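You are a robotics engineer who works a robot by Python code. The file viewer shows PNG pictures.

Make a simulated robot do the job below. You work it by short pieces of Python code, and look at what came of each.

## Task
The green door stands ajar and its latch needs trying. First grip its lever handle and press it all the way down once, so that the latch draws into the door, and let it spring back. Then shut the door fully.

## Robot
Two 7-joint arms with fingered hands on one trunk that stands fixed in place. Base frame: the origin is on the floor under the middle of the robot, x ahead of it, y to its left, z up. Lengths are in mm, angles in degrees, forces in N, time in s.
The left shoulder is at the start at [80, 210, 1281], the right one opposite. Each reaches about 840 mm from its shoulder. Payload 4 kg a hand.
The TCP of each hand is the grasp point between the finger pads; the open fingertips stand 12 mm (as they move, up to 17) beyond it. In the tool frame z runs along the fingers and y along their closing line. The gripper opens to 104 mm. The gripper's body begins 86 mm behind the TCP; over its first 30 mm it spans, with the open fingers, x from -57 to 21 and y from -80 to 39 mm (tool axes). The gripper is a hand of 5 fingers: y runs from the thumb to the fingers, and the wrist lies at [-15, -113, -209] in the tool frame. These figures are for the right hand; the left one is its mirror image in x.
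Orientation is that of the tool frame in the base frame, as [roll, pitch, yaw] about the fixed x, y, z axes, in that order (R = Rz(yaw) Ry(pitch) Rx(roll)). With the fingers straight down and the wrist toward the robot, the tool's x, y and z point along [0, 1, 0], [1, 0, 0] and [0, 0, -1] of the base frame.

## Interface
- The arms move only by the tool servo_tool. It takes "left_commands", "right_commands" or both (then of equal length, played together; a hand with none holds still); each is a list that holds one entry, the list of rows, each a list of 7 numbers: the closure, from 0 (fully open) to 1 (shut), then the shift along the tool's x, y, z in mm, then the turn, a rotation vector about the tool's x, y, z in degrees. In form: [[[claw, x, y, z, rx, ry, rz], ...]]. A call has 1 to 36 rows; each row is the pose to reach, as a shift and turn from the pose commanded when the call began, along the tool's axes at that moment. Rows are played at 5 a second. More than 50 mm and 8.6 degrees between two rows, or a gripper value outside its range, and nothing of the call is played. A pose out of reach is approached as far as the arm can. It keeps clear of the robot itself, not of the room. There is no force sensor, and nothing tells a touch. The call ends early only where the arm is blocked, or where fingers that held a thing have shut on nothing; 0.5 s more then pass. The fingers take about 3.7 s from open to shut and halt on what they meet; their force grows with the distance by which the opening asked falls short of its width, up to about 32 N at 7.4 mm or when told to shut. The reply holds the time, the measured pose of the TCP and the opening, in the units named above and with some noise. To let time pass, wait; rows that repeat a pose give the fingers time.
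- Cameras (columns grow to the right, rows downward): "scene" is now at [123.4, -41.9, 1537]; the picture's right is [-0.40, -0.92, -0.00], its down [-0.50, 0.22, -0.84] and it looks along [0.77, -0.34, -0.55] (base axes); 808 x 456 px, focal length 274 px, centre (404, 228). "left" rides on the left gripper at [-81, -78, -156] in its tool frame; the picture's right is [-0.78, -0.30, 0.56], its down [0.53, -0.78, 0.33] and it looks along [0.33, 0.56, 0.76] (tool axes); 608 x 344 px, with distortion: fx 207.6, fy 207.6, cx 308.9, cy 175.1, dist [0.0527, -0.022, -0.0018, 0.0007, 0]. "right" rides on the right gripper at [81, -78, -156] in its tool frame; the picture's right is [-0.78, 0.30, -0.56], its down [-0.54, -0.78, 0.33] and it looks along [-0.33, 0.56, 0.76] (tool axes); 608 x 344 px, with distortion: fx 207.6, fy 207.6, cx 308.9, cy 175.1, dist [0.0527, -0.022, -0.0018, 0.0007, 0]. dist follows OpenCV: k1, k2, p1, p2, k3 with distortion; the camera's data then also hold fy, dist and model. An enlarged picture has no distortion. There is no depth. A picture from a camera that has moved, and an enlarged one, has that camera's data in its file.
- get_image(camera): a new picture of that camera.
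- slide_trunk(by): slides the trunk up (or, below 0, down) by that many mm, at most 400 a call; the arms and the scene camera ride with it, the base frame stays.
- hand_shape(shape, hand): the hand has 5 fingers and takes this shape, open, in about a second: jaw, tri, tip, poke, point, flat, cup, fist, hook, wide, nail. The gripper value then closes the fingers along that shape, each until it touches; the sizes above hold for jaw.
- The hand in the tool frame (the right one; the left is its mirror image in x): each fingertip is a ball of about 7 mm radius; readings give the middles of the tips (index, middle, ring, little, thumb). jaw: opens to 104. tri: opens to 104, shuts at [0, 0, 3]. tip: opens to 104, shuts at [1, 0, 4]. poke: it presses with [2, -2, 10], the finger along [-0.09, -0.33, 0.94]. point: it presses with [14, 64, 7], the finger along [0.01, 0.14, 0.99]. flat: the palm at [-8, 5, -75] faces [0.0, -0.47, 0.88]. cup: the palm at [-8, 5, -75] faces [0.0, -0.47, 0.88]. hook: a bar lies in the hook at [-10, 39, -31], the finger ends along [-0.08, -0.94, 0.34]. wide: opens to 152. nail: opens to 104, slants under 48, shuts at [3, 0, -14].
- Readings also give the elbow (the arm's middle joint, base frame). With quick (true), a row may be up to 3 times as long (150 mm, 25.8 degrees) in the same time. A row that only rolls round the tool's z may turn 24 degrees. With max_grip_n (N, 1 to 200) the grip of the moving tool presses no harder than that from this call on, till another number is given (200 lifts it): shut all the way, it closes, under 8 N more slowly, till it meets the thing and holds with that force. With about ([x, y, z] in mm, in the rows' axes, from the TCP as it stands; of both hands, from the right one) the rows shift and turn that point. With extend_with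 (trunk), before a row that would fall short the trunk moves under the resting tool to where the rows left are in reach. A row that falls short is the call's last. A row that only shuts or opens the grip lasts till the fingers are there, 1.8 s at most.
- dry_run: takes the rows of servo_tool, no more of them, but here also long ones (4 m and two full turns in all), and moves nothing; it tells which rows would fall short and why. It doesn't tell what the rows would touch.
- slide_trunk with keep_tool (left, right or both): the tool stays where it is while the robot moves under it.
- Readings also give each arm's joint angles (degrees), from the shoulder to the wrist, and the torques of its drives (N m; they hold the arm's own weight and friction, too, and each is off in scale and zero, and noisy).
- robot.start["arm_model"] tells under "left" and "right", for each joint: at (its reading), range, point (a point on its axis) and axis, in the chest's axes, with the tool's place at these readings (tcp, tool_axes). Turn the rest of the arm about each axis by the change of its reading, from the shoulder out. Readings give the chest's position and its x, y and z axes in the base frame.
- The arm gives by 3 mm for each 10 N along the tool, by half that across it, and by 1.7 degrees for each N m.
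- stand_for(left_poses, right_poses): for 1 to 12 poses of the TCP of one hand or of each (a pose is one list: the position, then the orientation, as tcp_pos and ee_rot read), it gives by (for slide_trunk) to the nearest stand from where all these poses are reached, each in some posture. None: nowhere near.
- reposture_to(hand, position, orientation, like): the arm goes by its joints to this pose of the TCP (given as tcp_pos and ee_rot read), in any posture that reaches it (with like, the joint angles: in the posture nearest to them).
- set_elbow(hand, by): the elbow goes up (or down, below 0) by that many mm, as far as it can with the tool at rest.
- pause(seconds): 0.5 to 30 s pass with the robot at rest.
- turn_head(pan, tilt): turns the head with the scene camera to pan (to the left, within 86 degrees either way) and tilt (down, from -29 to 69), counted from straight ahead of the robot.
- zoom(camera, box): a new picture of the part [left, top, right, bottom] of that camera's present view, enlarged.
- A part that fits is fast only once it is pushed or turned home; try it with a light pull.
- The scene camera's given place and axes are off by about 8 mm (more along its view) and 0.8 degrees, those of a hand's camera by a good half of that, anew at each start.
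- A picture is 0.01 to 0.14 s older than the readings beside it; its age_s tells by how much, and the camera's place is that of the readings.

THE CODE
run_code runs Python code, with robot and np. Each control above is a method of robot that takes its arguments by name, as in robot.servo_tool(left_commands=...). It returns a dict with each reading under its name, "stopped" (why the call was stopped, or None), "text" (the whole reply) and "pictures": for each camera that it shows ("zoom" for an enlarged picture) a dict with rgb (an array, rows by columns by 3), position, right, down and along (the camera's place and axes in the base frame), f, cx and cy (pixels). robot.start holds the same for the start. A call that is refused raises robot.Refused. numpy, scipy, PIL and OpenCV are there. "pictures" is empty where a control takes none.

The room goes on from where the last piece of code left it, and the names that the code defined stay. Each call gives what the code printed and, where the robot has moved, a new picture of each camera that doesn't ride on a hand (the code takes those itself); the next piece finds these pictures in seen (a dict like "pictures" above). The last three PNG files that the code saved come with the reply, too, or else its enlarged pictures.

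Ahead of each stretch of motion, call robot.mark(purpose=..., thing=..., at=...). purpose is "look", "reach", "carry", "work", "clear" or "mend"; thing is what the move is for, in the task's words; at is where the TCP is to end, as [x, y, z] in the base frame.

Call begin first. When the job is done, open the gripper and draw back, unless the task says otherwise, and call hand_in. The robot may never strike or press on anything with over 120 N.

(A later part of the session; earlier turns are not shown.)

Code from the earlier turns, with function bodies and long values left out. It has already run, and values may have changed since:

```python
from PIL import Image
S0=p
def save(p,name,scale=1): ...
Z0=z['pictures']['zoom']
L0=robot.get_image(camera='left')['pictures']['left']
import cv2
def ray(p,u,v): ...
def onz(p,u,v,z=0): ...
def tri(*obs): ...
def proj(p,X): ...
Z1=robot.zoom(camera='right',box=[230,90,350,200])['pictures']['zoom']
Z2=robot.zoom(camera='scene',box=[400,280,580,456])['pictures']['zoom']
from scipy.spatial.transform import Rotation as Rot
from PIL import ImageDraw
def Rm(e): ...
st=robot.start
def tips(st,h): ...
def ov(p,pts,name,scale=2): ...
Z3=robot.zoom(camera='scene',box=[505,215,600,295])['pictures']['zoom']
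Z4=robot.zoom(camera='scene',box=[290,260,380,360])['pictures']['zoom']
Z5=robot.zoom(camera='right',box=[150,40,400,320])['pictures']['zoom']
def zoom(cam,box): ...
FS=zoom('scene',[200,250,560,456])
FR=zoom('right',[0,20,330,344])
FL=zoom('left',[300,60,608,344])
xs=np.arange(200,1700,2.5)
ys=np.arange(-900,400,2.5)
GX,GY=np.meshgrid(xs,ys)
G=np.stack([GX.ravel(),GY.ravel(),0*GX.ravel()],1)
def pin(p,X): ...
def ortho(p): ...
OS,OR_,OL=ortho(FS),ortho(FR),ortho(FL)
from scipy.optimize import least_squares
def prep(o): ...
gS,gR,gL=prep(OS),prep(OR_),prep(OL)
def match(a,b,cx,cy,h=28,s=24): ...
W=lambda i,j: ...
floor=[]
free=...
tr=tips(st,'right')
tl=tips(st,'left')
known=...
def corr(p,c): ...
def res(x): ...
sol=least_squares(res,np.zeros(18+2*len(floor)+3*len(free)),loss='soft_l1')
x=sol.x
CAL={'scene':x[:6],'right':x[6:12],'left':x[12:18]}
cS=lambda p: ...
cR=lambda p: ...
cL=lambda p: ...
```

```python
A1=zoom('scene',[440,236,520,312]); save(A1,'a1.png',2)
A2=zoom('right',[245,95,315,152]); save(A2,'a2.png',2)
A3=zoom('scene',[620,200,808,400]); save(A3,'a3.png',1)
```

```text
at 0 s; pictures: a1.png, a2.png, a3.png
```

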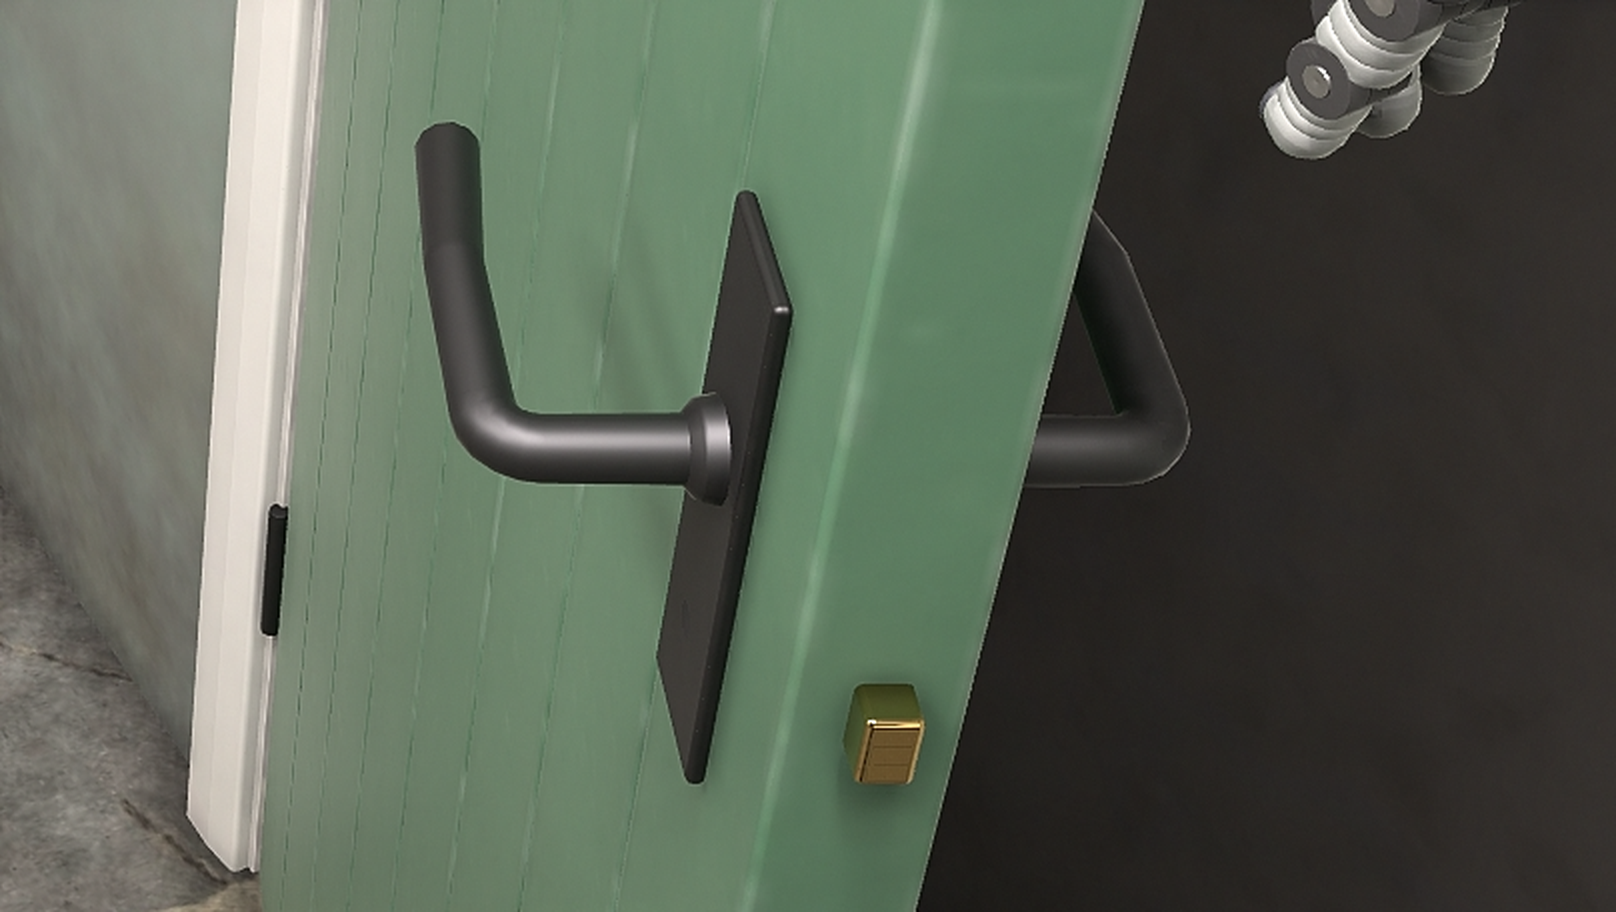

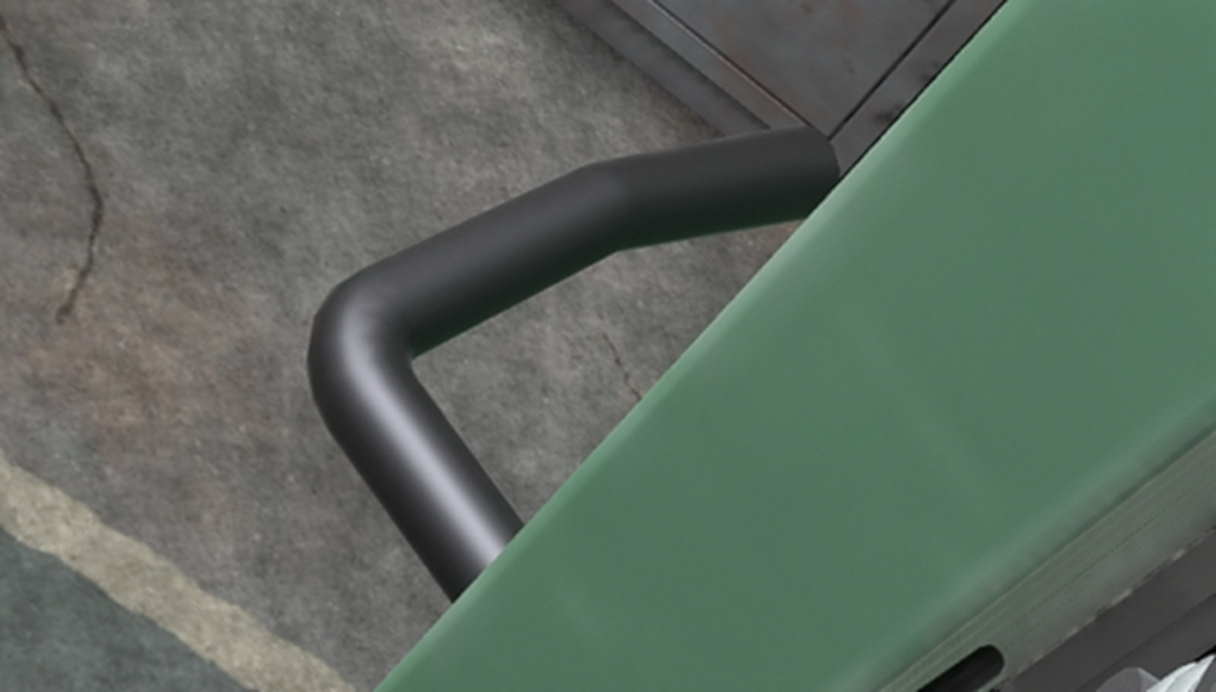

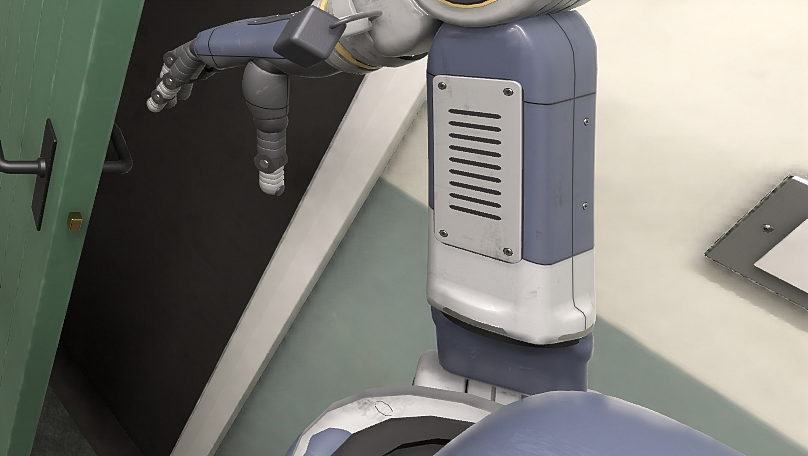

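```python
a1,a2,z1=cS(A1),cR(A2),cR(Z1)
Pc=tri((a1,490/2,448/2),(a2,335/2,335/2));Pb=tri((a1,453/2,255/2),(a2,605/2,206/2));Pt=tri((a1,447/2,146/2),(a2,820/2,168/2))
Pr=tri((a1,1170/2,451/2),(z1,700/2,618/2))
print(Pc,Pb,Pt,Pr)
# vertical door edges: horizontal bearing lines
def bearing(p,u,v):
    o,d=ray(p,u,v);return o[:2],d[:2]/np.linalg.norm(d[:2])
def x2(*obs):
    A=np.zeros((2,2));b=np.zeros(2)
    for p,u,v in obs:
        o,d=bearing(p,u,v);M=np.eye(2)-np.outer(d,d);A+=M;b+=M@o
        print('  brg',np.degrees(np.arctan2(d[1],d[0])).round(2),end='')
    return np.linalg.solve(A,b)
Ef=x2((a1,932/2,0),(a1,752/2,910/2),(a2,1005/2,0),(a2,376/2,690/2),(cL(FL),1216/2,355/2));print('front edge',Ef)
Eb=x2((a1,1143/2,0),(a1,917/2,910/2),(z1,1170/2,10/2),(z1,300/2,690/2));print('back edge',Eb)
Hh=x2((a1,274/2,570/2),(cS(S0),889/2,332/2),(cL(L0),1005/2,126/2));print('hinge',Hh)
o,d=bearing(a1,274/2,570/2); print(o+d*(-745-o[1])/d[1])
o,d=bearing(cL(L0),1005/2,126/2); print(o+d*(-745-o[1])/d[1])
nn=(Pc[0]-Pr[0]);print(nn,np.degrees(np.arctan2(nn[0],nn[1])))
b1=onz(cL(FL),808/2,436/2,8);b2=onz(cL(FL),695/2,95/2,8);print(b1,b2,np.degrees(np.arctan2(*(b2-b1)[[1,0]])))
```

```text
(array([ 562.36, -389.64, 1019.78]), [0.5524834009620483, 0.5524834009616872]) (array([ 616.89, -413.98, 1025.  ]), [1.097566886482691, 1.0975668864827035]) (array([ 667.54, -444.59, 1014.26]), [0.3470594757094905, 0.34705947570949813]) (array([ 492.7 , -524.19, 1026.41]), [0.6759796221899771, 0.6759796221902429])
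  brg -45.1  brg -45.37  brg -10.14  brg -10.3  brg -98.2front edge [ 475.37 -412.85]
  brg -48.93  brg -49.06  brg -22.29  brg -22.65back edge [ 467.19 -452.42]
  brg -32.93  brg -32.77  brg -42.68hinge [1181.42 -733.23]
[1196.24 -745.  ]
[1194.23 -745.  ]
[ 69.66 134.56  -6.62] 27.36902868219263
[ 481.72 -422.74    8.  ] [1169.21 -737.42    8.  ] -24.594680906696855
at 0 s; pictures: none, as the robot has not moved
```

```python
AM=st['arm_model']['right'];q0=np.array(AM['at']);RNG=np.array(AM['range'])
PT=np.array(AM['point']);AX=np.array(AM['axis']);AX/=np.linalg.norm(AX,axis=1)[:,None]
CH=np.array(st['chest position']);CA=np.array(st['chest axes']).T
def fk(q,CH=CH):
    R=np.eye(3);t=np.zeros(3);pts=[]
    for i in range(7):
        pts.append(R@PT[i]+t)
        Ri=Rot.from_rotvec(AX[i]*np.radians(q[i]-q0[i])).as_matrix()
        t=R@(PT[i]-Ri@PT[i])+t;R=R@Ri
    return CH+CA@(R@np.array(AM['tcp'])+t),CA@R@np.array(AM['tool_axes']).T,CH+np.array(pts)@CA.T
p,R,pts=fk(q0);print(p,R,pts,np.linalg.norm(pts[3]-pts[1]),np.linalg.norm(pts[5]-pts[3]))
def ik(p,R,qs,w=0.03):
    def f(q):
        pp,RR,_=fk(q);return np.r_[pp-p,np.degrees(Rot.from_matrix(RR@R.T).as_rotvec())*4,(q-qs)*w]
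    s=least_squares(f,np.clip(qs,RNG[:,0]+.1,RNG[:,1]-.1),bounds=(RNG[:,0],RNG[:,1]))
    return s.x,np.linalg.norm(s.fun[:6])
H=np.array([1192,-742,0.]);ALPHA=24.6;ZZ=np.array([0,0,1.])
def un(a):
    a=np.radians(a);return np.array([np.cos(a),-np.sin(a),0]),np.array([np.sin(a),np.cos(a),0])
u,n=un(ALPHA)
for nm,P in(('c',Pc[0]),('b',Pb[0]),('t',Pt[0]),('r',Pr[0]),('Ef',np.r_[Ef,0]),('Eb',np.r_[Eb,0]),('b1',b1),('b2',b2)): print(nm,((P-H)@u).round(1),((P-H)@n).round(1),P[2].round(1))
def gripR(tilt,yaw,a=ALPHA):
    u,n=un(a);t,w=np.radians([tilt,yaw])
    y=ZZ*np.cos(t)-n*np.sin(t);z0=-n*np.cos(t)-ZZ*np.sin(t);z=z0*np.cos(w)+u*np.sin(w)
    return np.stack([np.cross(y,z),y,z],1)
def rot_about(p,R,c,ax,deg):
    Q=Rot.from_rotvec(ax*np.radians(deg)).as_matrix();return c+Q@(p-c),Q@R
SP=Pc[0].copy();PG=SP+u*85
for tilt,yaw in((20,35),(30,25),(30,35),(40,25),(40,35),(35,30)):
    Rg=gripR(tilt,yaw);q,e=ik(PG,Rg,np.array([10,60,-26,50,65,-90,-6.]))
    print(tilt,yaw,'grip',q.round(0),round(e,1),fk(q)[2][[3,5]].round(0).tolist())
    pp,RR=rot_about(PG,Rg,SP,n,45);q2,e=ik(pp,RR,q);print('    press',pp,q2.round(0),round(e,1),fk(q2)[2][[3,5]].round(0).tolist())
    pp,RR=rot_about(PG-n*40,Rg,H,ZZ,ALPHA);q2,e=ik(pp,RR,q);print('    shut',pp,q2.round(0),round(e,1),fk(q2)[2][[3,5]].round(0).tolist())
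```

```text
[ 367.48 -460.86 1190.95] [[-0.  1.  0.]
 [ 1.  0. -0.]
 [-0.  0. -1.]] [[  79.58 -210.21 1350.98]
 [  79.6  -210.2  1280.98]
 [  95.4  -288.94 1240.51]
 [ 122.02 -466.66 1129.86]
 [ 160.15 -457.   1219.68]
 [ 253.7  -475.69 1400.02]
 [ 295.86 -475.7  1344.21]] 300.67849581898935 300.67585717561366
c -719.2 58.3 1019.8
b -659.5 58.8 1025.0
t -600.7 52.1 1014.3
r -726.5 -93.1 1026.4
Ef -788.6 0.9 0.0
Eb -779.6 -38.4 0.0
b1 -778.7 -5.4 8.0
b2 -22.6 -5.3 8.0
20 35 grip [ -0.  59. -99.   2. -10. -98. 132.] 5.0 [[339.0, -228.0, 1130.0], [593.0, -196.0, 973.0]]
    press [ 617.01 -414.66  959.68] [ 15.  63. -99.  32.   1. -97.  92.] 0.0 [[334.0, -300.0, 1150.0], [579.0, -186.0, 1017.0]]
    shut [ 557.82 -723.73 1019.78] [  58.   66. -129.   32.  -33.  -69.  164.] 0.0 [[215.0, -454.0, 1169.0], [426.0, -532.0, 969.0]]
30 25 grip [ -1.  64. -92.   2.  -4. -99. 127.] 13.4 [[351.0, -224.0, 1152.0], [619.0, -187.0, 1022.0]]
    press [ 617.01 -414.66  959.68] [ -1.  65. -85.   2.   4. -92.  86.] 9.5 [[352.0, -224.0, 1155.0], [624.0, -187.0, 1033.0]]
    shut [ 557.82 -723.73 1019.78] [  59.   69. -117.   40.  -23.  -67.  145.] 0.0 [[211.0, -462.0, 1181.0], [456.0, -508.0, 1013.0]]
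30 35 grip [   5.   62.  -90.   13.  -14. -101.  133.] 0.1 [[341.0, -253.0, 1139.0], [602.0, -190.0, 1003.0]]
    press [ 617.01 -414.66  959.68] [ 12.  64. -86.  25.  -1. -97.  91.] 0.0 [[338.0, -285.0, 1148.0], [603.0, -191.0, 1041.0]]
    shut [ 557.82 -723.73 1019.78] [  64.   68. -119.   42.  -34.  -63.  157.] 0.0 [[187.0, -471.0, 1178.0], [426.0, -526.0, 1003.0]]
40 25 grip [ -1.  67. -88.   2.   1. -97. 128.] 2.2 [[357.0, -225.0, 1165.0], [633.0, -189.0, 1052.0]]
    press [ 617.01 -414.66  959.68] [  0.  68. -81.   2.   8. -93.  87.] 16.9 [[357.0, -230.0, 1168.0], [637.0, -200.0, 1063.0]]
    shut [ 557.82 -723.73 1019.78] [  63.   71. -111.   47.  -16.  -62.  138.] 0.0 [[193.0, -474.0, 1192.0], [456.0, -510.0, 1051.0]]
40 35 grip [  12.   62.  -80.   25.  -18. -103.  133.] 0.0 [[334.0, -283.0, 1138.0], [602.0, -190.0, 1038.0]]
    press [ 617.01 -414.66  959.68] [  8.  66. -72.  17.  -4. -96.  92.] 0.0 [[345.0, -267.0, 1151.0], [626.0, -201.0, 1066.0]]
    shut [ 557.82 -723.73 1019.78] [  70.   66. -104.   50.  -34.  -54.  146.] 0.0 [[158.0, -476.0, 1165.0], [426.0, -526.0, 1037.0]]
35 30 grip [  1.  65. -89.   6.  -6. -99. 131.] 0.1 [[350.0, -235.0, 1153.0], [619.0, -188.0, 1027.0]]
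    press [ 617.01 -414.66  959.68] [ -1.  67. -81.   2.   4. -91.  89.] 0.6 [[355.0, -227.0, 1160.0], [631.0, -194.0, 1048.0]]
    shut [ 557.82 -723.73 1019.78] [  64.   70. -116.   46.  -25.  -62.  148.] 0.0 [[189.0, -474.0, 1186.0], [440.0, -516.0, 1026.0]]
at 0 s; pictures: none, as the robot has not moved
```

```python
robot.mark(purpose='reach',thing='lever handle of the green door',at=[635,-423,1022])
r=robot.slide_trunk(by=-150);print(r['text'])
B1=zoom('scene',[440,195,540,290]); save(B1,'b1.png',2)
B2=robot.get_image(camera='right')['pictures']['right']; save(B2,'b2.png',2)
```

```text
clock: 2.4
left_tcp_pos: [590.9, -32.3, 1022.0]
left_ee_rot: [-179.9, -0.2, 90.0]
left_gripper_width: 103.7
left_shape: jaw
left_fingertips: [[-6.2, 58.4, 2.9], [11.1, 58.6, 4.5], [28.5, 59.1, -0.2], [43.1, 56.5, -18.9], [-0.2, -59.9, 1.9]]
left_joint angles: [-16.6, 69.4, -22.6, 70.8, 3.0, -105.5, 32.9]
left_joint torques: [-0.58, 16.22, 1.86, 5.02, -0.61, 0.84, 0.11]
left_elbow: [345.4, 137.3, 1007.7]
right_tcp_pos: [370.9, -462.5, 1041.2]
right_ee_rot: [-180.0, -0.1, 90.1]
right_gripper_width: 103.7
right_shape: jaw
right_fingertips: [[5.8, 58.4, 3.2], [-11.6, 58.6, 4.8], [-27.8, 58.9, 0.2], [-43.3, 57.4, -18.9], [-0.1, -58.8, 1.3]]
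right_joint angles: [78.6, 63.3, -26.3, 103.7, 65.6, -115.5, -5.8]
right_joint torques: [0.62, 10.2, 2.48, 1.69, 0.01, 1.02, -0.15]
right_elbow: [124.1, -465.4, 982.5]
trunk travel left (down, up): [-506.0, 334.0]
chest position: [2.0, -2.3, 1131.1]
chest axes: [[1.0, 0.0, -0.0023], [0.0, 1.0, 0.0015], [0.0023, -0.0015, 1.0]]
head pan, tilt: [-23.7, 33.0]
at 2 s; pictures: scene, b1.png, b2.png
```

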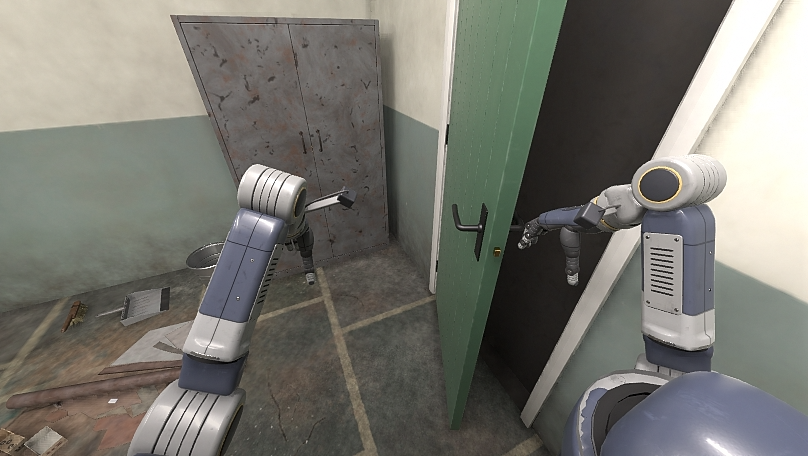

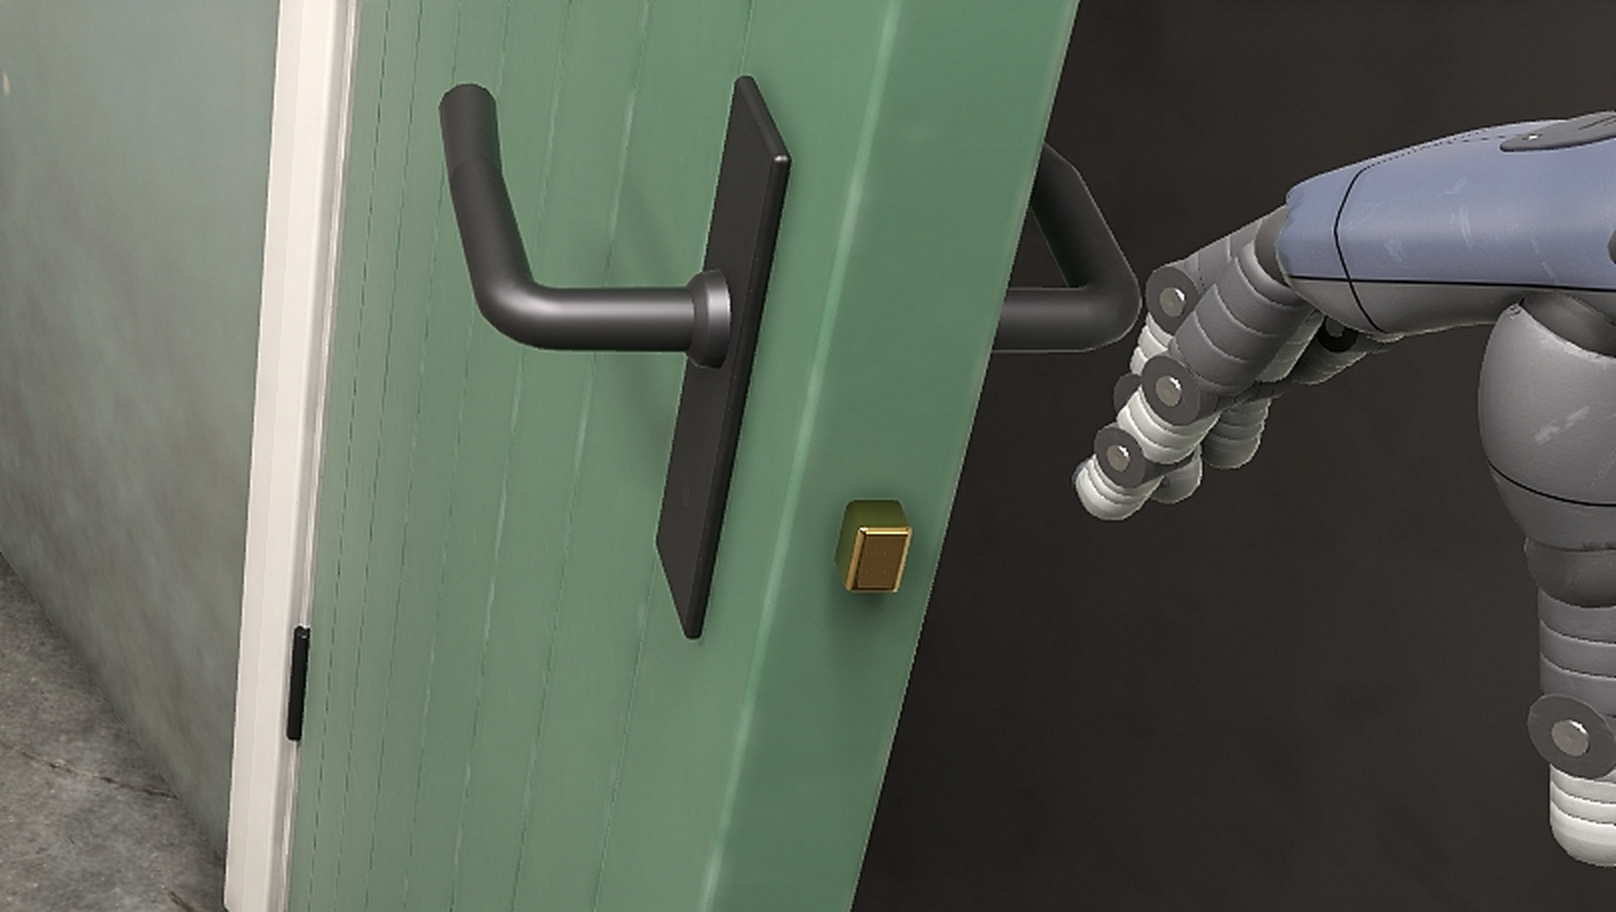

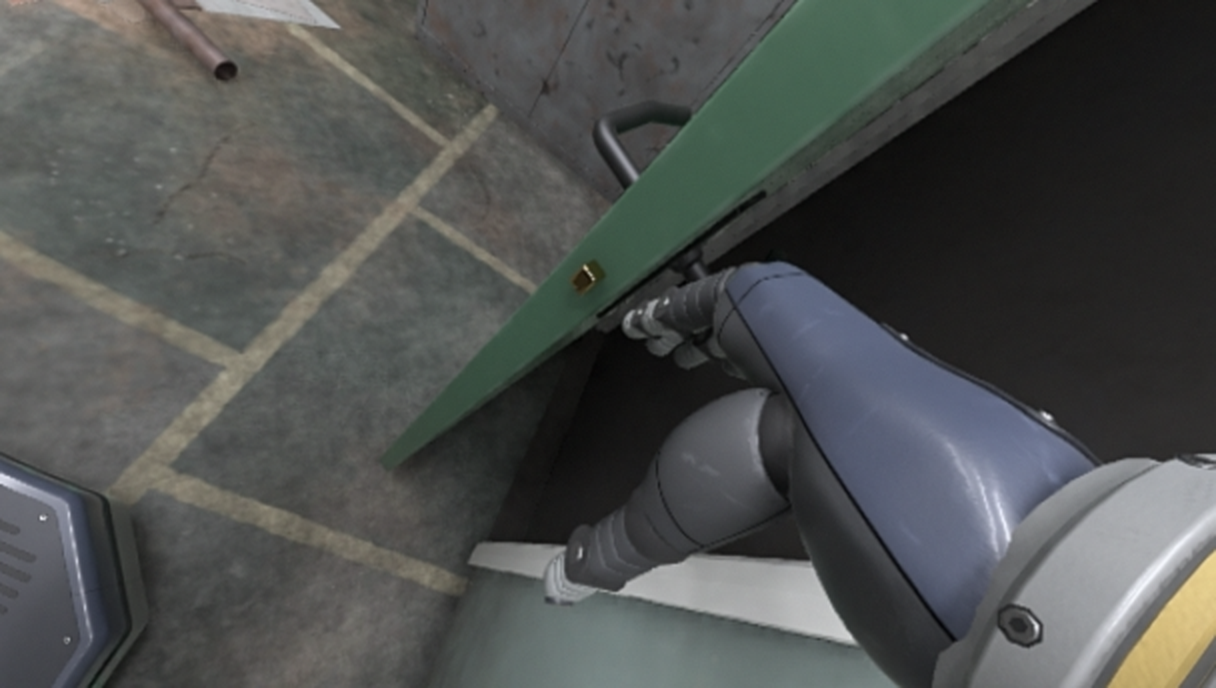

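```python
B3=zoom('right',[275,40,395,165]); save(B3,'b3.png',2)
bb1=cS(B1);bb2=cR(B2)
print(tri((a1,490/2,448/2),(a2,335/2,335/2),(bb1,511/2,318/2),(bb2,598/2,127/2)))
print(tri((a1,453/2,255/2),(a2,605/2,206/2),(bb1,474/2,170/2),(bb2,651/2,110/2)))
print(tri((a1,447/2,146/2),(a2,820/2,168/2),(bb1,467/2,106/2)))
print(tri((Z0c:=cS(Z0),435,336),(z1,347/2,561/2),(bb1,879/2,561/2),(bb2,583/2,279/2)))
CH1=np.array(r['chest position'])
def ik(p,R,qs,w=0.03):
    def f(q):
        pp,RR,_=fk(q,CH1);return np.r_[pp-p,np.degrees(Rot.from_matrix(RR@R.T).as_rotvec())*4,(q-qs)*w]
    s=least_squares(f,np.clip(qs,RNG[:,0]+.1,RNG[:,1]-.1),bounds=(RNG[:,0],RNG[:,1]))
    return s.x,np.linalg.norm(s.fun[:6])
def seg(a,b,ra,rb,k=6):
    t=np.linspace(0,1,k)[:,None];return np.hstack([np.array(a)*(1-t)+np.array(b)*t,ra*(1-t)+rb*t])
def handsph(op=104):
    h=op/2+7;S=[]
    for x,z in((6,3),(-11,4),(-28,0),(-43,-19)):
        S+=[seg([x,h,z],[x*1.1,h*0.5+33,-40],9,12,4),seg([x*1.1,h*0.5+33,-40],[x*1.1,30,-75],12,14,3)]
    S+=[seg([0,-h,2],[0,-h*0.5-28,-30],10,12,3),seg([0,-h*0.5-28,-30],[0,-35,-95],12,20,4)]
    S+=[seg([5,25,-80],[-15,-60,-135],20,35,4),seg([-38,25,-80],[-15,-60,-135],20,35,4),seg([-15,-60,-135],[-15,-113,-209],38,55,4),seg([81,-78,-156],[0,-78,-156],25,12,3)]
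    return np.vstack(S)
def place(S,p,R): return np.hstack([S[:,:3]@R.T+p,S[:,3:]])
LS=handsph()*[-1,1,1,1];LS=place(LS,np.array(r['left_tcp_pos']),Rm(r['left_ee_rot']))
LS=np.vstack([LS,seg(r['left_elbow'],[478,-17,1231],60,45)])
def doorclear(S,a=ALPHA):
    u,n=un(a);d=S[:,:3]-H;U=d@u;N=d@n
    du=np.maximum(np.maximum(-800-U,U),0);dn=np.maximum(np.maximum(-42-N,N-3),0)
    return (np.hypot(du,dn)-S[:,3]).min()
LEV=np.vstack([seg(Pr[0],Pc[0],9,9,15),seg(Pc[0],Pb[0],9,9,8),seg(Pb[0],Pt[0],9,9,8)])
def sclear(A,B): return (np.linalg.norm(A[:,None,:3]-B[None,:,:3],axis=2)-A[:,None,3]-B[None,:,3]).min()
def check(poses,ops,q,a=ALPHA):
    for i,((p,R),op) in enumerate(zip(poses,ops)):
        q,e=ik(p,R,q);pts=fk(q,CH1)[2]
        S=np.vstack([place(handsph(op),p,R),seg(pts[3],pts[5],60,45)])
        print(i,p.round(0),q.round(0),round(e,1),'elb',pts[3].round(0),'door %.0f lever %.0f left %.0f'%(doorclear(S,a),sclear(S,LEV),sclear(S,LS)))
    return q
def bez(P,t):
    P=[np.array(x,float) for x in P]
    while len(P)>1:P=[a*(1-t)+b*t for a,b in zip(P,P[1:])]
    return P[0]
def slerp(A,B,t): return Rot.from_rotvec(Rot.from_matrix(B@A.T).as_rotvec()*t).as_matrix()@A
ease=lambda t:0.5*t+0.5*(3*t*t-2*t**3)
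cmd=[np.array(r['right_tcp_pos']),Rm([180,0,90])]
Rg=gripR(32,32);PG=np.array([636,-425,1021.]);PRE=PG-Rg[:,2]*45
N=22
ts=[ease(i/N) for i in range(1,N+1)]
poses=[(bez([cmd[0],[385,-340,1050],[500,-320,1060],PRE],t),slerp(cmd[1],Rg,t)) for t in ts]
ops=[104-34*t for t in ts]
q=check(poses+[(PG,Rg)],ops+[60],np.array(r['right_joint angles']))
def rows(poses,claws):
    return [[[float(c),*map(float,cmd[1].T@(p-cmd[0])),*map(float,np.degrees(Rot.from_matrix(cmd[1].T@R).as_rotvec()))] for (p,R),c in zip(poses,claws)]]
print(robot.dry_run(right_commands=rows(poses,[1-o/104 for o in ops]))['text'])
```

```text
(array([ 561.72, -388.93, 1020.89]), [0.7958806098189024, 0.7475096789306428, 0.7459678761324264, 1.0839612242007923])
(array([ 616.63, -413.4 , 1026.32]), [0.3605937738119549, 1.9104313233520216, 1.7708154683181063, 0.26905705437627137])
(array([ 667.54, -444.49, 1014.45]), [0.4833821838702891, 0.23292980044933564, 0.3009719499984766])
(array([ 463.46, -428.6 , 1001.44]), [0.4508931451782284, 1.0725794837578966, 1.0049654307437939, 2.093517543650411])
0 [ 372. -453. 1042.] [  78.   62.  -27.  107.   63. -114.   -3.] 0.0 elb [ 124. -464.  976.] door 2 lever 59 left 286
1 [ 374. -443. 1043.] [  78.   61.  -27.  111.   61. -114.    1.] 0.0 elb [ 125. -461.  971.] door 3 lever 63 left 272
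2 [ 377. -431. 1044.] [  77.   60.  -28.  116.   58. -113.    5.] 0.0 elb [ 127. -457.  966.] door 2 lever 68 left 256
3 [ 382. -419. 1045.] [  76.   59.  -29.  120.   54. -113.   10.] 0.0 elb [ 131. -453.  962.] door 4 lever 73 left 238
4 [ 388. -406. 1046.] [  74.   58.  -32.  125.   48. -112.   16.] 0.0 elb [ 137. -450.  959.] door 5 lever 77 left 219
5 [ 395. -395. 1047.] [  72.   58.  -35.  129.   41. -112.   22.] 0.0 elb [ 145. -447.  958.] door 5 lever 80 left 198
6 [ 404. -384. 1048.] [  69.   58.  -39.  131.   32. -112.   28.] 0.0 elb [ 156. -444.  959.] door 4 lever 80 left 176
7 [ 415. -374. 1049.] [  65.   58.  -45.  133.   22. -113.   34.] 0.0 elb [ 169. -441.  961.] door 1 lever 80 left 152
8 [ 428. -365. 1050.] [  61.   59.  -52.  133.   12. -114.   40.] 0.0 elb [ 184. -437.  965.] door -2 lever 77 left 129
9 [ 441. -359. 1051.] [  62.   67.  -64.  131.   10. -115.   56.] 0.1 elb [ 190. -461. 1008.] door -3 lever 74 left 105
10 [ 457. -354. 1052.] [  62.   85.  -79.  128.   18. -115.   81.] 0.1 elb [ 201. -483. 1102.] door -4 lever 69 left 82
11 [ 473. -350. 1052.] [  57.   99.  -91.  123.   26. -115.  100.] 0.0 elb [ 225. -469. 1178.] door 2 lever 64 left 61
12 [ 490. -349. 1052.] [  49.  108. -101.  117.   33. -115.  114.] 0.0 elb [ 250. -438. 1226.] door 6 lever 59 left 46
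13 [ 508. -349. 1052.] [  41.  112. -110.  111.   39. -115.  123.] 0.0 elb [ 273. -405. 1252.] door 12 lever 54 left 40
14 [ 526. -351. 1051.] [  34.  114. -118.  104.   43. -115.  129.] 0.0 elb [ 293. -375. 1263.] door 20 lever 50 left 44
15 [ 544. -354. 1050.] [  27.  114. -124.   96.   46. -115.  133.] 0.0 elb [ 310. -349. 1265.] door 27 lever 47 left 35
16 [ 561. -359. 1049.] [  22.  113. -130.   88.   48. -115.  136.] 0.0 elb [ 324. -327. 1259.] door 33 lever 38 left 29
17 [ 577. -364. 1047.] [  18.  111. -134.   79.   50. -115.  137.] 0.0 elb [ 337. -309. 1249.] door 36 lever 34 left 30
18 [ 592. -369. 1046.] [  15.  108. -137.   71.   50. -115.  137.] 0.0 elb [ 348. -295. 1236.] door 38 lever 35 left 30
19 [ 606. -375. 1044.] [  12.  104. -139.   63.   49. -115.  136.] 0.0 elb [ 357. -284. 1220.] door 40 lever 35 left 34
20 [ 618. -381. 1043.] [  10.  101. -140.   55.   49. -115.  135.] 0.0 elb [ 364. -274. 1204.] door 41 lever 32 left 35
21 [ 628. -386. 1041.] [   8.   98. -141.   47.   48. -114.  133.] 0.0 elb [ 369. -264. 1188.] door 42 lever 28 left 39
22 [ 636. -425. 1021.] [  11.   95. -143.   43.   47. -109.  134.] 0.0 elb [ 369. -278. 1172.] door 13 lever 18 left 73
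right hand would fall short: row 13, 14, 15, 16, 17, 18, 19, 20, 21, 22 (row 13: the arm would meet the robot's body; short by 16.0 mm and 6.0 degrees; another posture of the arm reaches the last pose; with extend_with the robot looks for a place from which the rows are in reach)
right fingertips at the last pose, as now bent (base frame): [[620.0, -415.0, 1090.0], [604.0, -417.0, 1086.0], [587.0, -414.0, 1083.0], [569.0, -398.0, 1085.0], [640.0, -358.0, 989.0]]
at 2 s; pictures: scene, b3.png
```

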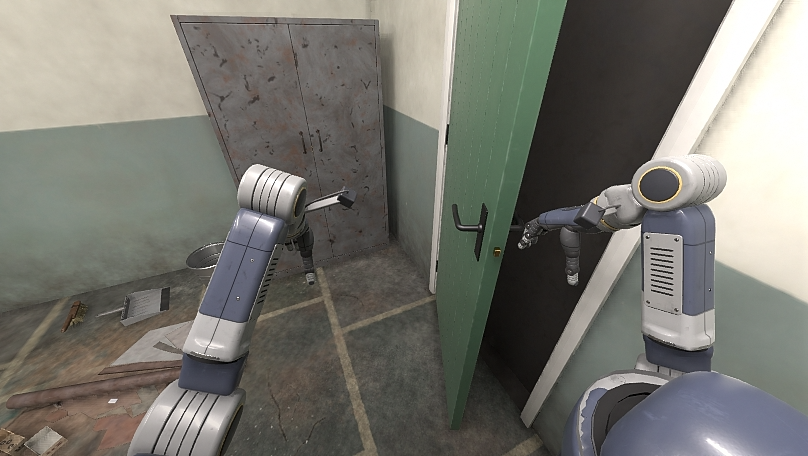

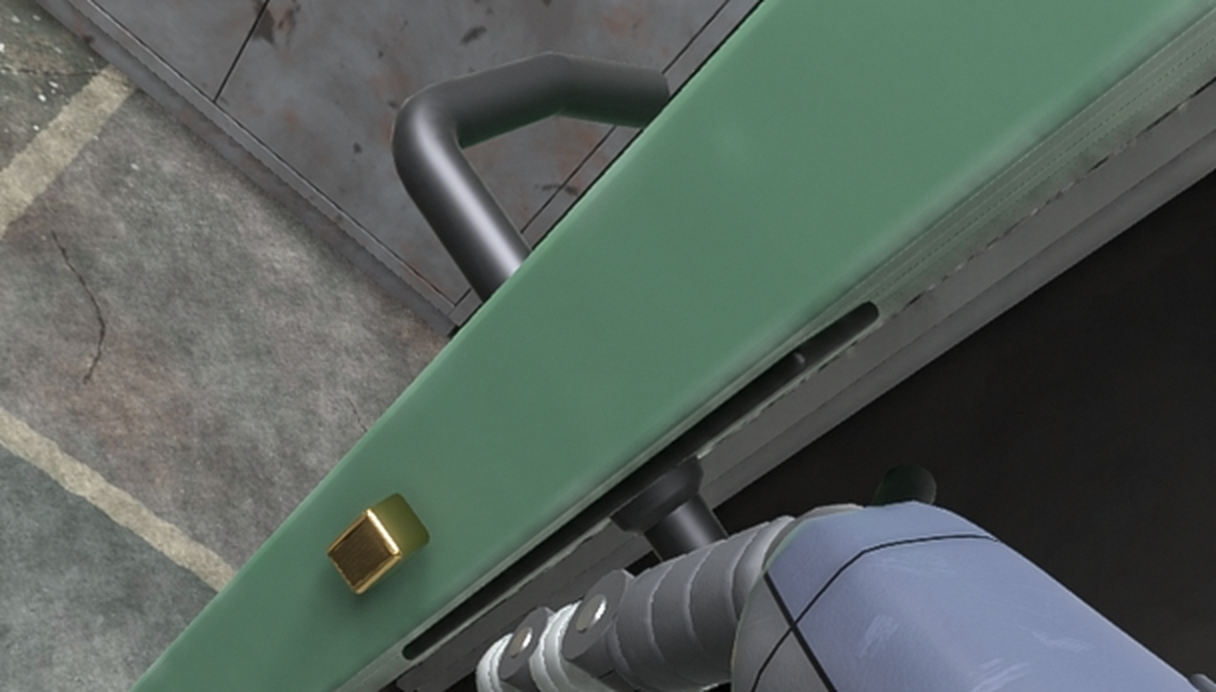

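```python
def doorclear(S,a=ALPHA):
    u,n=un(a);d=S[:,:3]-H;U=d@u;N=d@n
    du=np.maximum(np.maximum(-787-U,U),0);dn=np.maximum(np.maximum(-40-N,N-2),0)
    return (np.hypot(du,dn)-S[:,3]).min()
qs=np.array(r['right_joint angles']);qs[5]=-115
Rg=gripR(30,35);PRE=PG-Rg[:,2]*42
qg,e=ik(PRE,Rg,np.array([15,65,-65,50,-30,-105,130.]));print(qg,e,fk(qg,CH1)[2][[3,5]])
off=cmd[0]-fk(qs,CH1)[0]
def qpath(x,ts): return [bez([qs,qs+(qg-qs)/4+x[:7],qs+(qg-qs)/2+x[7:14],qs+(qg-qs)*3/4+x[14:],qg],t) for t in ts]
tt=np.linspace(0,1,21);HS=[handsph(104-34*t) for t in tt]
def cost(x):
    rr=list(x*0.05);P=[];Rs=[]
    for t,q,hs in zip(tt,qpath(x,tt),HS):
        p,R,pts=fk(q,CH1);S=np.vstack([place(hs,p,R),seg(pts[3],pts[5],60,45)])
        rr+=[max(0,min(38,18+200*t)-doorclear(S))*2,max(0,25-sclear(S,LEV))*2,max(0,50-sclear(S,LS)),max(0,-q[5]-112)*2];P.append(p);Rs.append(R)
    rr+=list(np.diff(P,axis=0).ravel()*0.3)+list(np.diff(P,2,axis=0).ravel()*0.5)
    for A,B in zip(Rs,Rs[1:]): rr+=list(np.degrees(Rot.from_matrix(B@A.T).as_rotvec())*1.0)
    return np.array(rr)
s=least_squares(cost,np.zeros(21),max_nfev=40)
N=24;ts=[ease(i/N) for i in range(1,N+1)]
poses=[(fk(q,CH1)[0]+off*(1-t),Rot.from_matrix(fk(q,CH1)[1]).as_matrix()) for q,t in zip(qpath(s.x,ts),ts)];poses[-1]=(PRE,Rg)
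ops=[104-34*t for t in ts]
q=check(poses+[(PG,Rg)],ops+[60],qs)
cl=[1-o/104 for o in ops]
print(robot.dry_run(right_commands=rows(poses,cl))['text'])
extra=[(PG,Rg)]+[rot_about(PG,Rg,SP,n,a) for a in (15,30,45,55,30,0)]+[rot_about(PG-n*38,Rg,H,ZZ,a) for a in (0,12,26)]
print(robot.dry_run(right_commands=rows(poses+extra,cl+[0.5]*len(extra)))['text'])
```

```text
[  17.97   67.49  -69.93   50.89  -42.28 -115.    101.41] 0.01544813508018359 [[ 334.13 -312.79 1010.02]
 [ 588.6  -153.04 1021.33]]
0 [ 367. -455. 1040.] [  80.   60.  -26.  110.   63. -113.   -5.] 0.0 elb [ 115. -460.  967.] door 22 lever 63 left 292
1 [ 363. -447. 1037.] [  81.   57.  -27.  116.   60. -111.   -2.] 0.0 elb [ 108. -450.  953.] door 29 lever 72 left 282
2 [ 362. -437. 1033.] [  82.   53.  -28.  123.   54. -109.    0.] 0.0 elb [ 103. -439.  938.] door 33 lever 79 left 270
3 [ 363. -426. 1027.] [  81.   50.  -31.  130.   47. -108.    3.] 0.0 elb [ 101. -427.  924.] door 36 lever 85 left 255
4 [ 366. -414. 1023.] [  81.   46.  -35.  135.   39. -106.    7.] 0.0 elb [ 101. -414.  911.] door 37 lever 91 left 240
5 [ 370. -401. 1020.] [  79.   43.  -40.  139.   29. -105.   10.] 0.0 elb [ 103. -401.  900.] door 40 lever 95 left 225
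6 [ 376. -388. 1019.] [  76.   40.  -46.  142.   18. -104.   15.] 0.0 elb [ 107. -389.  891.] door 42 lever 98 left 210
7 [ 383. -377. 1019.] [  73.   37.  -52.  144.    6. -103.   19.] 0.0 elb [ 113. -379.  885.] door 42 lever 99 left 196
8 [ 392. -366. 1020.] [  70.   35.  -58.  144.   -5. -102.   24.] 0.0 elb [ 120. -371.  880.] door 41 lever 99 left 180
9 [ 404. -357. 1022.] [  66.   34.  -63.  143.  -17. -102.   28.] 0.0 elb [ 129. -365.  878.] door 39 lever 96 left 164
10 [ 416. -348. 1024.] [  61.   34.  -68.  140.  -27. -102.   33.] 0.0 elb [ 140. -361.  878.] door 37 lever 92 left 147
11 [ 431. -340. 1026.] [  57.   34.  -72.  136.  -37. -102.   38.] 0.0 elb [ 152. -358.  880.] door 37 lever 88 left 131
12 [ 447. -333. 1028.] [  53.   35.  -74.  131.  -45. -102.   44.] 0.0 elb [ 165. -356.  883.] door 36 lever 82 left 115
13 [ 464. -329. 1030.] [  49.   37.  -75.  126.  -51. -103.   49.] 0.0 elb [ 180. -354.  887.] door 37 lever 76 left 102
14 [ 482. -328. 1032.] [  45.   38.  -75.  119.  -56. -104.   54.] 0.0 elb [ 195. -352.  893.] door 38 lever 68 left 92
15 [ 502. -330. 1034.] [  41.   41.  -73.  112.  -59. -104.   59.] 0.0 elb [ 211. -350.  900.] door 40 lever 58 left 84
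16 [ 523. -337. 1035.] [  37.   43.  -71.  104.  -60. -105.   65.] 0.0 elb [ 228. -346.  909.] door 41 lever 49 left 78
17 [ 544. -346. 1036.] [  33.   46.  -68.   96.  -61. -106.   70.] 0.0 elb [ 245. -342.  918.] door 41 lever 41 left 79
18 [ 564. -357. 1036.] [  30.   49.  -65.   87.  -60. -107.   75.] 0.0 elb [ 262. -336.  928.] door 40 lever 35 left 61
19 [ 581. -367. 1036.] [  26.   52.  -62.   79.  -60. -108.   80.] 0.0 elb [ 278. -328.  939.] door 38 lever 32 left 51
20 [ 597. -375. 1035.] [  23.   55.  -59.   71.  -59. -108.   85.] 0.0 elb [ 292. -319.  950.] door 38 lever 29 left 50
21 [ 610. -381. 1035.] [  20.   57.  -57.   64.  -58. -109.   89.] 0.0 elb [ 305. -309.  960.] door 38 lever 27 left 54
22 [ 619. -385. 1036.] [  17.   60.  -55.   57.  -58. -110.   93.] 0.0 elb [ 316. -300.  970.] door 39 lever 26 left 61
23 [ 626. -388. 1038.] [  15.   62.  -54.   51.  -58. -110.   97.] 0.0 elb [ 325. -291.  978.] door 41 lever 26 left 66
24 [ 636. -425. 1021.] [  17.   61.  -54.   47.  -57. -105.  101.] 0.0 elb [ 320. -301.  976.] door 13 lever 18 left 98
right hand would fall short: row 8, 9, 10, 11, 12 (row 8: the arm would meet the robot's body; short by 4.0 mm and 1.0 degrees; another posture of the arm reaches the last pose; with extend_with the robot looks for a place from which the rows are in reach)
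right fingertips at the last pose, as now bent (base frame): [[619.0, -415.0, 1088.0], [603.0, -418.0, 1084.0], [586.0, -417.0, 1080.0], [568.0, -401.0, 1082.0], [638.0, -362.0, 985.0]]
right hand would fall short: row 8, 9, 10, 11, 12 (row 8: the arm would meet the robot's body; short by 4.0 mm and 1.0 degrees; another posture of the arm reaches the last pose; with extend_with the robot looks for a place from which the rows are in reach)
right fingertips at the last pose, as now bent (base frame): [[560.0, -766.0, 1071.0], [547.0, -776.0, 1067.0], [531.0, -782.0, 1063.0], [508.0, -775.0, 1065.0], [553.0, -710.0, 968.0]]
at 2 s; pictures: scene
```

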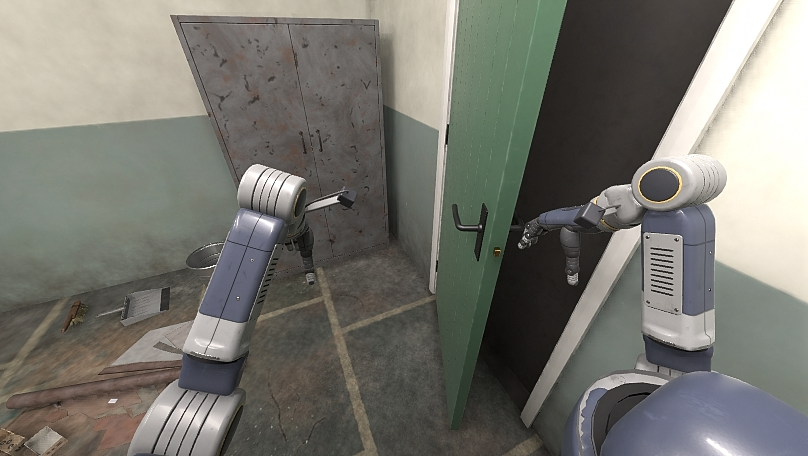

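```python
Rg=gripR(30,37);PRE=PG-Rg[:,2]*42
qg,e=ik(PRE,Rg,np.array([15,62,-54,51,-58,-110,97.]));print(qg,e)
def cost(x):
    rr=list(x*0.05);P=[];Rs=[]
    for t,q,hs in zip(tt,qpath(x,tt),HS):
        p,R,pts=fk(q,CH1);S=np.vstack([place(hs,p+off*(1-t),R),seg(pts[3],pts[5],60,45)])
        rr+=[max(0,min(36,15+200*t)-doorclear(S))*2,max(0,25-sclear(S,LEV))*2,max(0,50-sclear(S,LS)),max(0,-q[5]-112)*2,max(0,q[3]-130)*3];P.append(p);Rs.append(R)
    rr+=list(np.diff(P,axis=0).ravel()*0.3)+list(np.diff(P,2,axis=0).ravel()*0.5)
    for A,B in zip(Rs,Rs[1:]): rr+=list(np.degrees(Rot.from_matrix(B@A.T).as_rotvec())*1.0)
    return np.array(rr)
s=least_squares(cost,s.x,max_nfev=40)
poses=[(fk(q,CH1)[0]+off*(1-t),Rot.from_matrix(fk(q,CH1)[1]).as_matrix()) for q,t in zip(qpath(s.x,ts),ts)];poses[-1]=(PRE,Rg)
q=check(poses+[(PG,Rg)],ops+[60],qs)
print([round(np.degrees(Rot.from_matrix(b[1]@a[1].T).magnitude()),1) for a,b in zip([cmd]+poses,poses)])
print(robot.dry_run(right_commands=rows(poses,cl))['text'])
extra=[(PG,Rg)]+[rot_about(PG,Rg,SP,n,a) for a in (15,30,45,55,30,0)]+[rot_about(PG-n*38,Rg,H,ZZ,a) for a in (0,12,26)]
print(robot.dry_run(right_commands=rows(poses+extra,cl+[0.5]*len(extra)))['text'])
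```

```text
[  16.05   60.32  -55.27   53.76  -58.71 -109.08   97.14] 0.0020434116729238614
0 [ 369. -466. 1039.] [  80.   62.  -27.  107.   61. -113.   -3.] 0.0 elb [ 116. -463.  972.] door 20 lever 56 left 290
1 [ 369. -470. 1035.] [  80.   59.  -29.  112.   56. -111.   -0.] 0.0 elb [ 111. -458.  964.] door 26 lever 58 left 280
2 [ 370. -473. 1030.] [  81.   57.  -31.  116.   49. -110.    4.] 0.0 elb [ 107. -452.  954.] door 32 lever 58 left 266
3 [ 371. -476. 1024.] [  81.   55.  -34.  120.   40. -109.    9.] 0.0 elb [ 106. -444.  944.] door 37 lever 56 left 251
4 [ 373. -475. 1018.] [  80.   52.  -38.  124.   30. -108.   15.] 0.0 elb [ 106. -437.  936.] door 41 lever 55 left 235
5 [ 375. -472. 1012.] [  78.   50.  -43.  127.   20. -108.   21.] 0.0 elb [ 110. -430.  928.] door 43 lever 57 left 218
6 [ 377. -465. 1007.] [  76.   48.  -49.  129.    8. -110.   27.] 0.0 elb [ 116. -423.  922.] door 42 lever 60 left 202
7 [ 379. -455. 1003.] [  73.   47.  -55.  130.   -3. -112.   34.] 0.0 elb [ 124. -418.  919.] door 39 lever 65 left 185
8 [ 381. -442. 1001.] [  67.   44.  -58.  131.  -17. -115.   36.] 0.0 elb [ 141. -400.  907.] door 36 lever 72 left 169
9 [ 385. -427. 1002.] [  58.   38.  -57.  130.  -33. -115.   35.] 0.0 elb [ 156. -368.  887.] door 36 lever 80 left 153
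10 [ 390. -410. 1005.] [  52.   35.  -59.  128.  -45. -115.   38.] 0.0 elb [ 164. -348.  878.] door 36 lever 87 left 137
11 [ 397. -393. 1009.] [  47.   33.  -62.  126.  -55. -115.   41.] 0.0 elb [ 171. -336.  874.] door 37 lever 92 left 122
12 [ 408. -376. 1014.] [  43.   32.  -64.  123.  -63. -115.   46.] 0.0 elb [ 178. -328.  873.] door 38 lever 96 left 110
13 [ 422. -360. 1019.] [  40.   33.  -67.  119.  -68. -115.   51.] 0.0 elb [ 187. -325.  875.] door 36 lever 96 left 100
14 [ 440. -348. 1022.] [  37.   34.  -68.  114.  -71. -115.   56.] 0.0 elb [ 197. -324.  879.] door 36 lever 92 left 93
15 [ 460. -339. 1024.] [  35.   36.  -68.  109.  -72. -114.   61.] 0.0 elb [ 207. -323.  884.] door 38 lever 83 left 91
16 [ 484. -336. 1025.] [  33.   38.  -68.  102.  -72. -113.   66.] 0.0 elb [ 219. -322.  890.] door 38 lever 69 left 81
17 [ 508. -339. 1025.] [  31.   40.  -66.   96.  -72. -111.   71.] 0.0 elb [ 231. -321.  897.] door 35 lever 52 left 76
18 [ 533. -347. 1025.] [  28.   43.  -64.   89.  -70. -110.   76.] 0.0 elb [ 245. -320.  906.] door 37 lever 37 left 59
19 [ 557. -358. 1026.] [  26.   46.  -61.   81.  -69. -109.   81.] 0.0 elb [ 261. -318.  917.] door 38 lever 28 left 49
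20 [ 579. -369. 1029.] [  23.   50.  -59.   74.  -67. -108.   86.] 0.0 elb [ 276. -314.  929.] door 37 lever 24 left 48
21 [ 598. -379. 1032.] [  20.   53.  -56.   67.  -65. -108.   90.] 0.0 elb [ 291. -307.  942.] door 36 lever 25 left 53
22 [ 613. -385. 1035.] [  18.   56.  -54.   60.  -63. -108.   93.] 0.0 elb [ 305. -299.  955.] door 37 lever 26 left 60
23 [ 625. -388. 1038.] [  15.   59.  -52.   54.  -62. -108.   96.] 0.0 elb [ 317. -290.  966.] door 39 lever 26 left 67
24 [ 636. -425. 1021.] [  17.   59.  -51.   49.  -61. -103.  101.] 0.0 elb [ 313. -300.  965.] door 13 lever 18 left 101
[np.float64(5.9), np.float64(6.6), np.float64(7.2), np.float64(7.6), np.float64(7.7), np.float64(7.5), np.float64(7.2), np.float64(6.7), np.float64(6.3), np.float64(5.9), np.float64(5.7), np.float64(5.6), np.float64(5.5), np.float64(5.3), np.float64(4.9), np.float64(4.3), np.float64(3.6), np.float64(2.9), np.float64(2.5), np.float64(2.5), np.float64(2.6), np.float64(2.7), np.float64(2.5), np.float64(2.2)]
every row is in reach
right fingertips at the last pose, as now bent (base frame): [[618.0, -415.0, 1088.0], [602.0, -419.0, 1083.0], [585.0, -418.0, 1080.0], [566.0, -402.0, 1081.0], [637.0, -362.0, 985.0]]
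every row is in reach
right fingertips at the last pose, as now bent (base frame): [[560.0, -765.0, 1071.0], [547.0, -776.0, 1066.0], [532.0, -782.0, 1063.0], [508.0, -776.0, 1064.0], [553.0, -709.0, 968.0]]
at 2 s; pictures: scene
```

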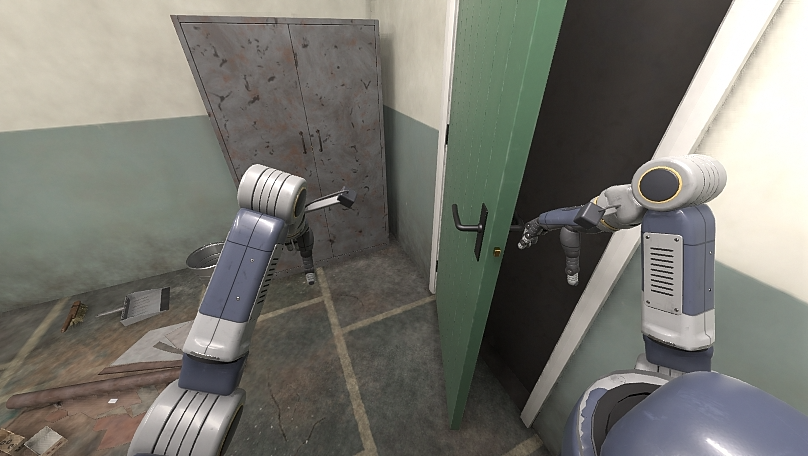

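```python
LOG=[]
def go(poses,claws,**kw):
    global r
    r=robot.servo_tool(right_commands=rows(poses,claws),**kw)
    cmd[0],cmd[1]=np.array(poses[-1][0]),np.array(poses[-1][1])
    dp=np.array(r['right_tcp_pos'])-cmd[0];dr=np.degrees(Rot.from_matrix(Rm(r['right_ee_rot'])@cmd[1].T).as_rotvec())
    print('stopped',r['stopped'],'err',dp,dr)
    print('\n'.join(l for l in r['text'].split('\n') if not l.startswith('left_')))
    LOG.append((cmd[0].copy(),cmd[1].copy(),r))
    return r
robot.mark(purpose='reach',thing='lever handle of the green door',at=[float(v) for v in PG])
go(poses,cl)
C1=robot.get_image(camera='right')['pictures']['right']
LP=np.array([[561.72,-388.93,1020.89],[616.63,-413.4,1026.32],[667.54,-444.49,1014.45]])
ov(cR(C1),np.vstack([LP,tips(r,'right')]),'c1.png')
C2=zoom('scene',[400,160,520,270]);ov(cS(C2),np.vstack([LP,tips(r,'right')]),'c2.png')
```

```text
stopped None err [-0.71  1.27  0.33] [0.31 0.16 0.08]
clock: 8.2
right_tcp_pos: [624.4, -386.8, 1038.1]
right_ee_rot: [115.1, -17.4, 8.5]
right_gripper_width: 72.0
right_shape: jaw
right_fingertips: [[5.7, 41.9, 4.0], [-10.6, 42.0, 3.8], [-27.2, 43.2, -0.2], [-41.8, 43.9, -12.9], [-0.7, -41.5, 2.9]]
right_joint angles: [10.9, 54.6, -38.9, 55.8, -73.3, -103.2, 93.1]
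right_joint torques: [0.09, 13.6, 1.57, 4.55, -1.16, 0.22, -0.18]
right_elbow: [307.1, -263.2, 945.5]
right joints allow a turn about the tool's z of: [70.0, -270.0]
trunk travel left (down, up): [-506.0, 334.0]
chest position: [4.0, -1.0, 1130.5]
chest axes: [[1.0, 0.0, -0.0034], [0.0, 1.0, 0.0007], [0.0034, -0.0007, 1.0]]
head pan, tilt: [-23.7, 33.0]
at 8 s; pictures: scene, c1.png, c2.png
```

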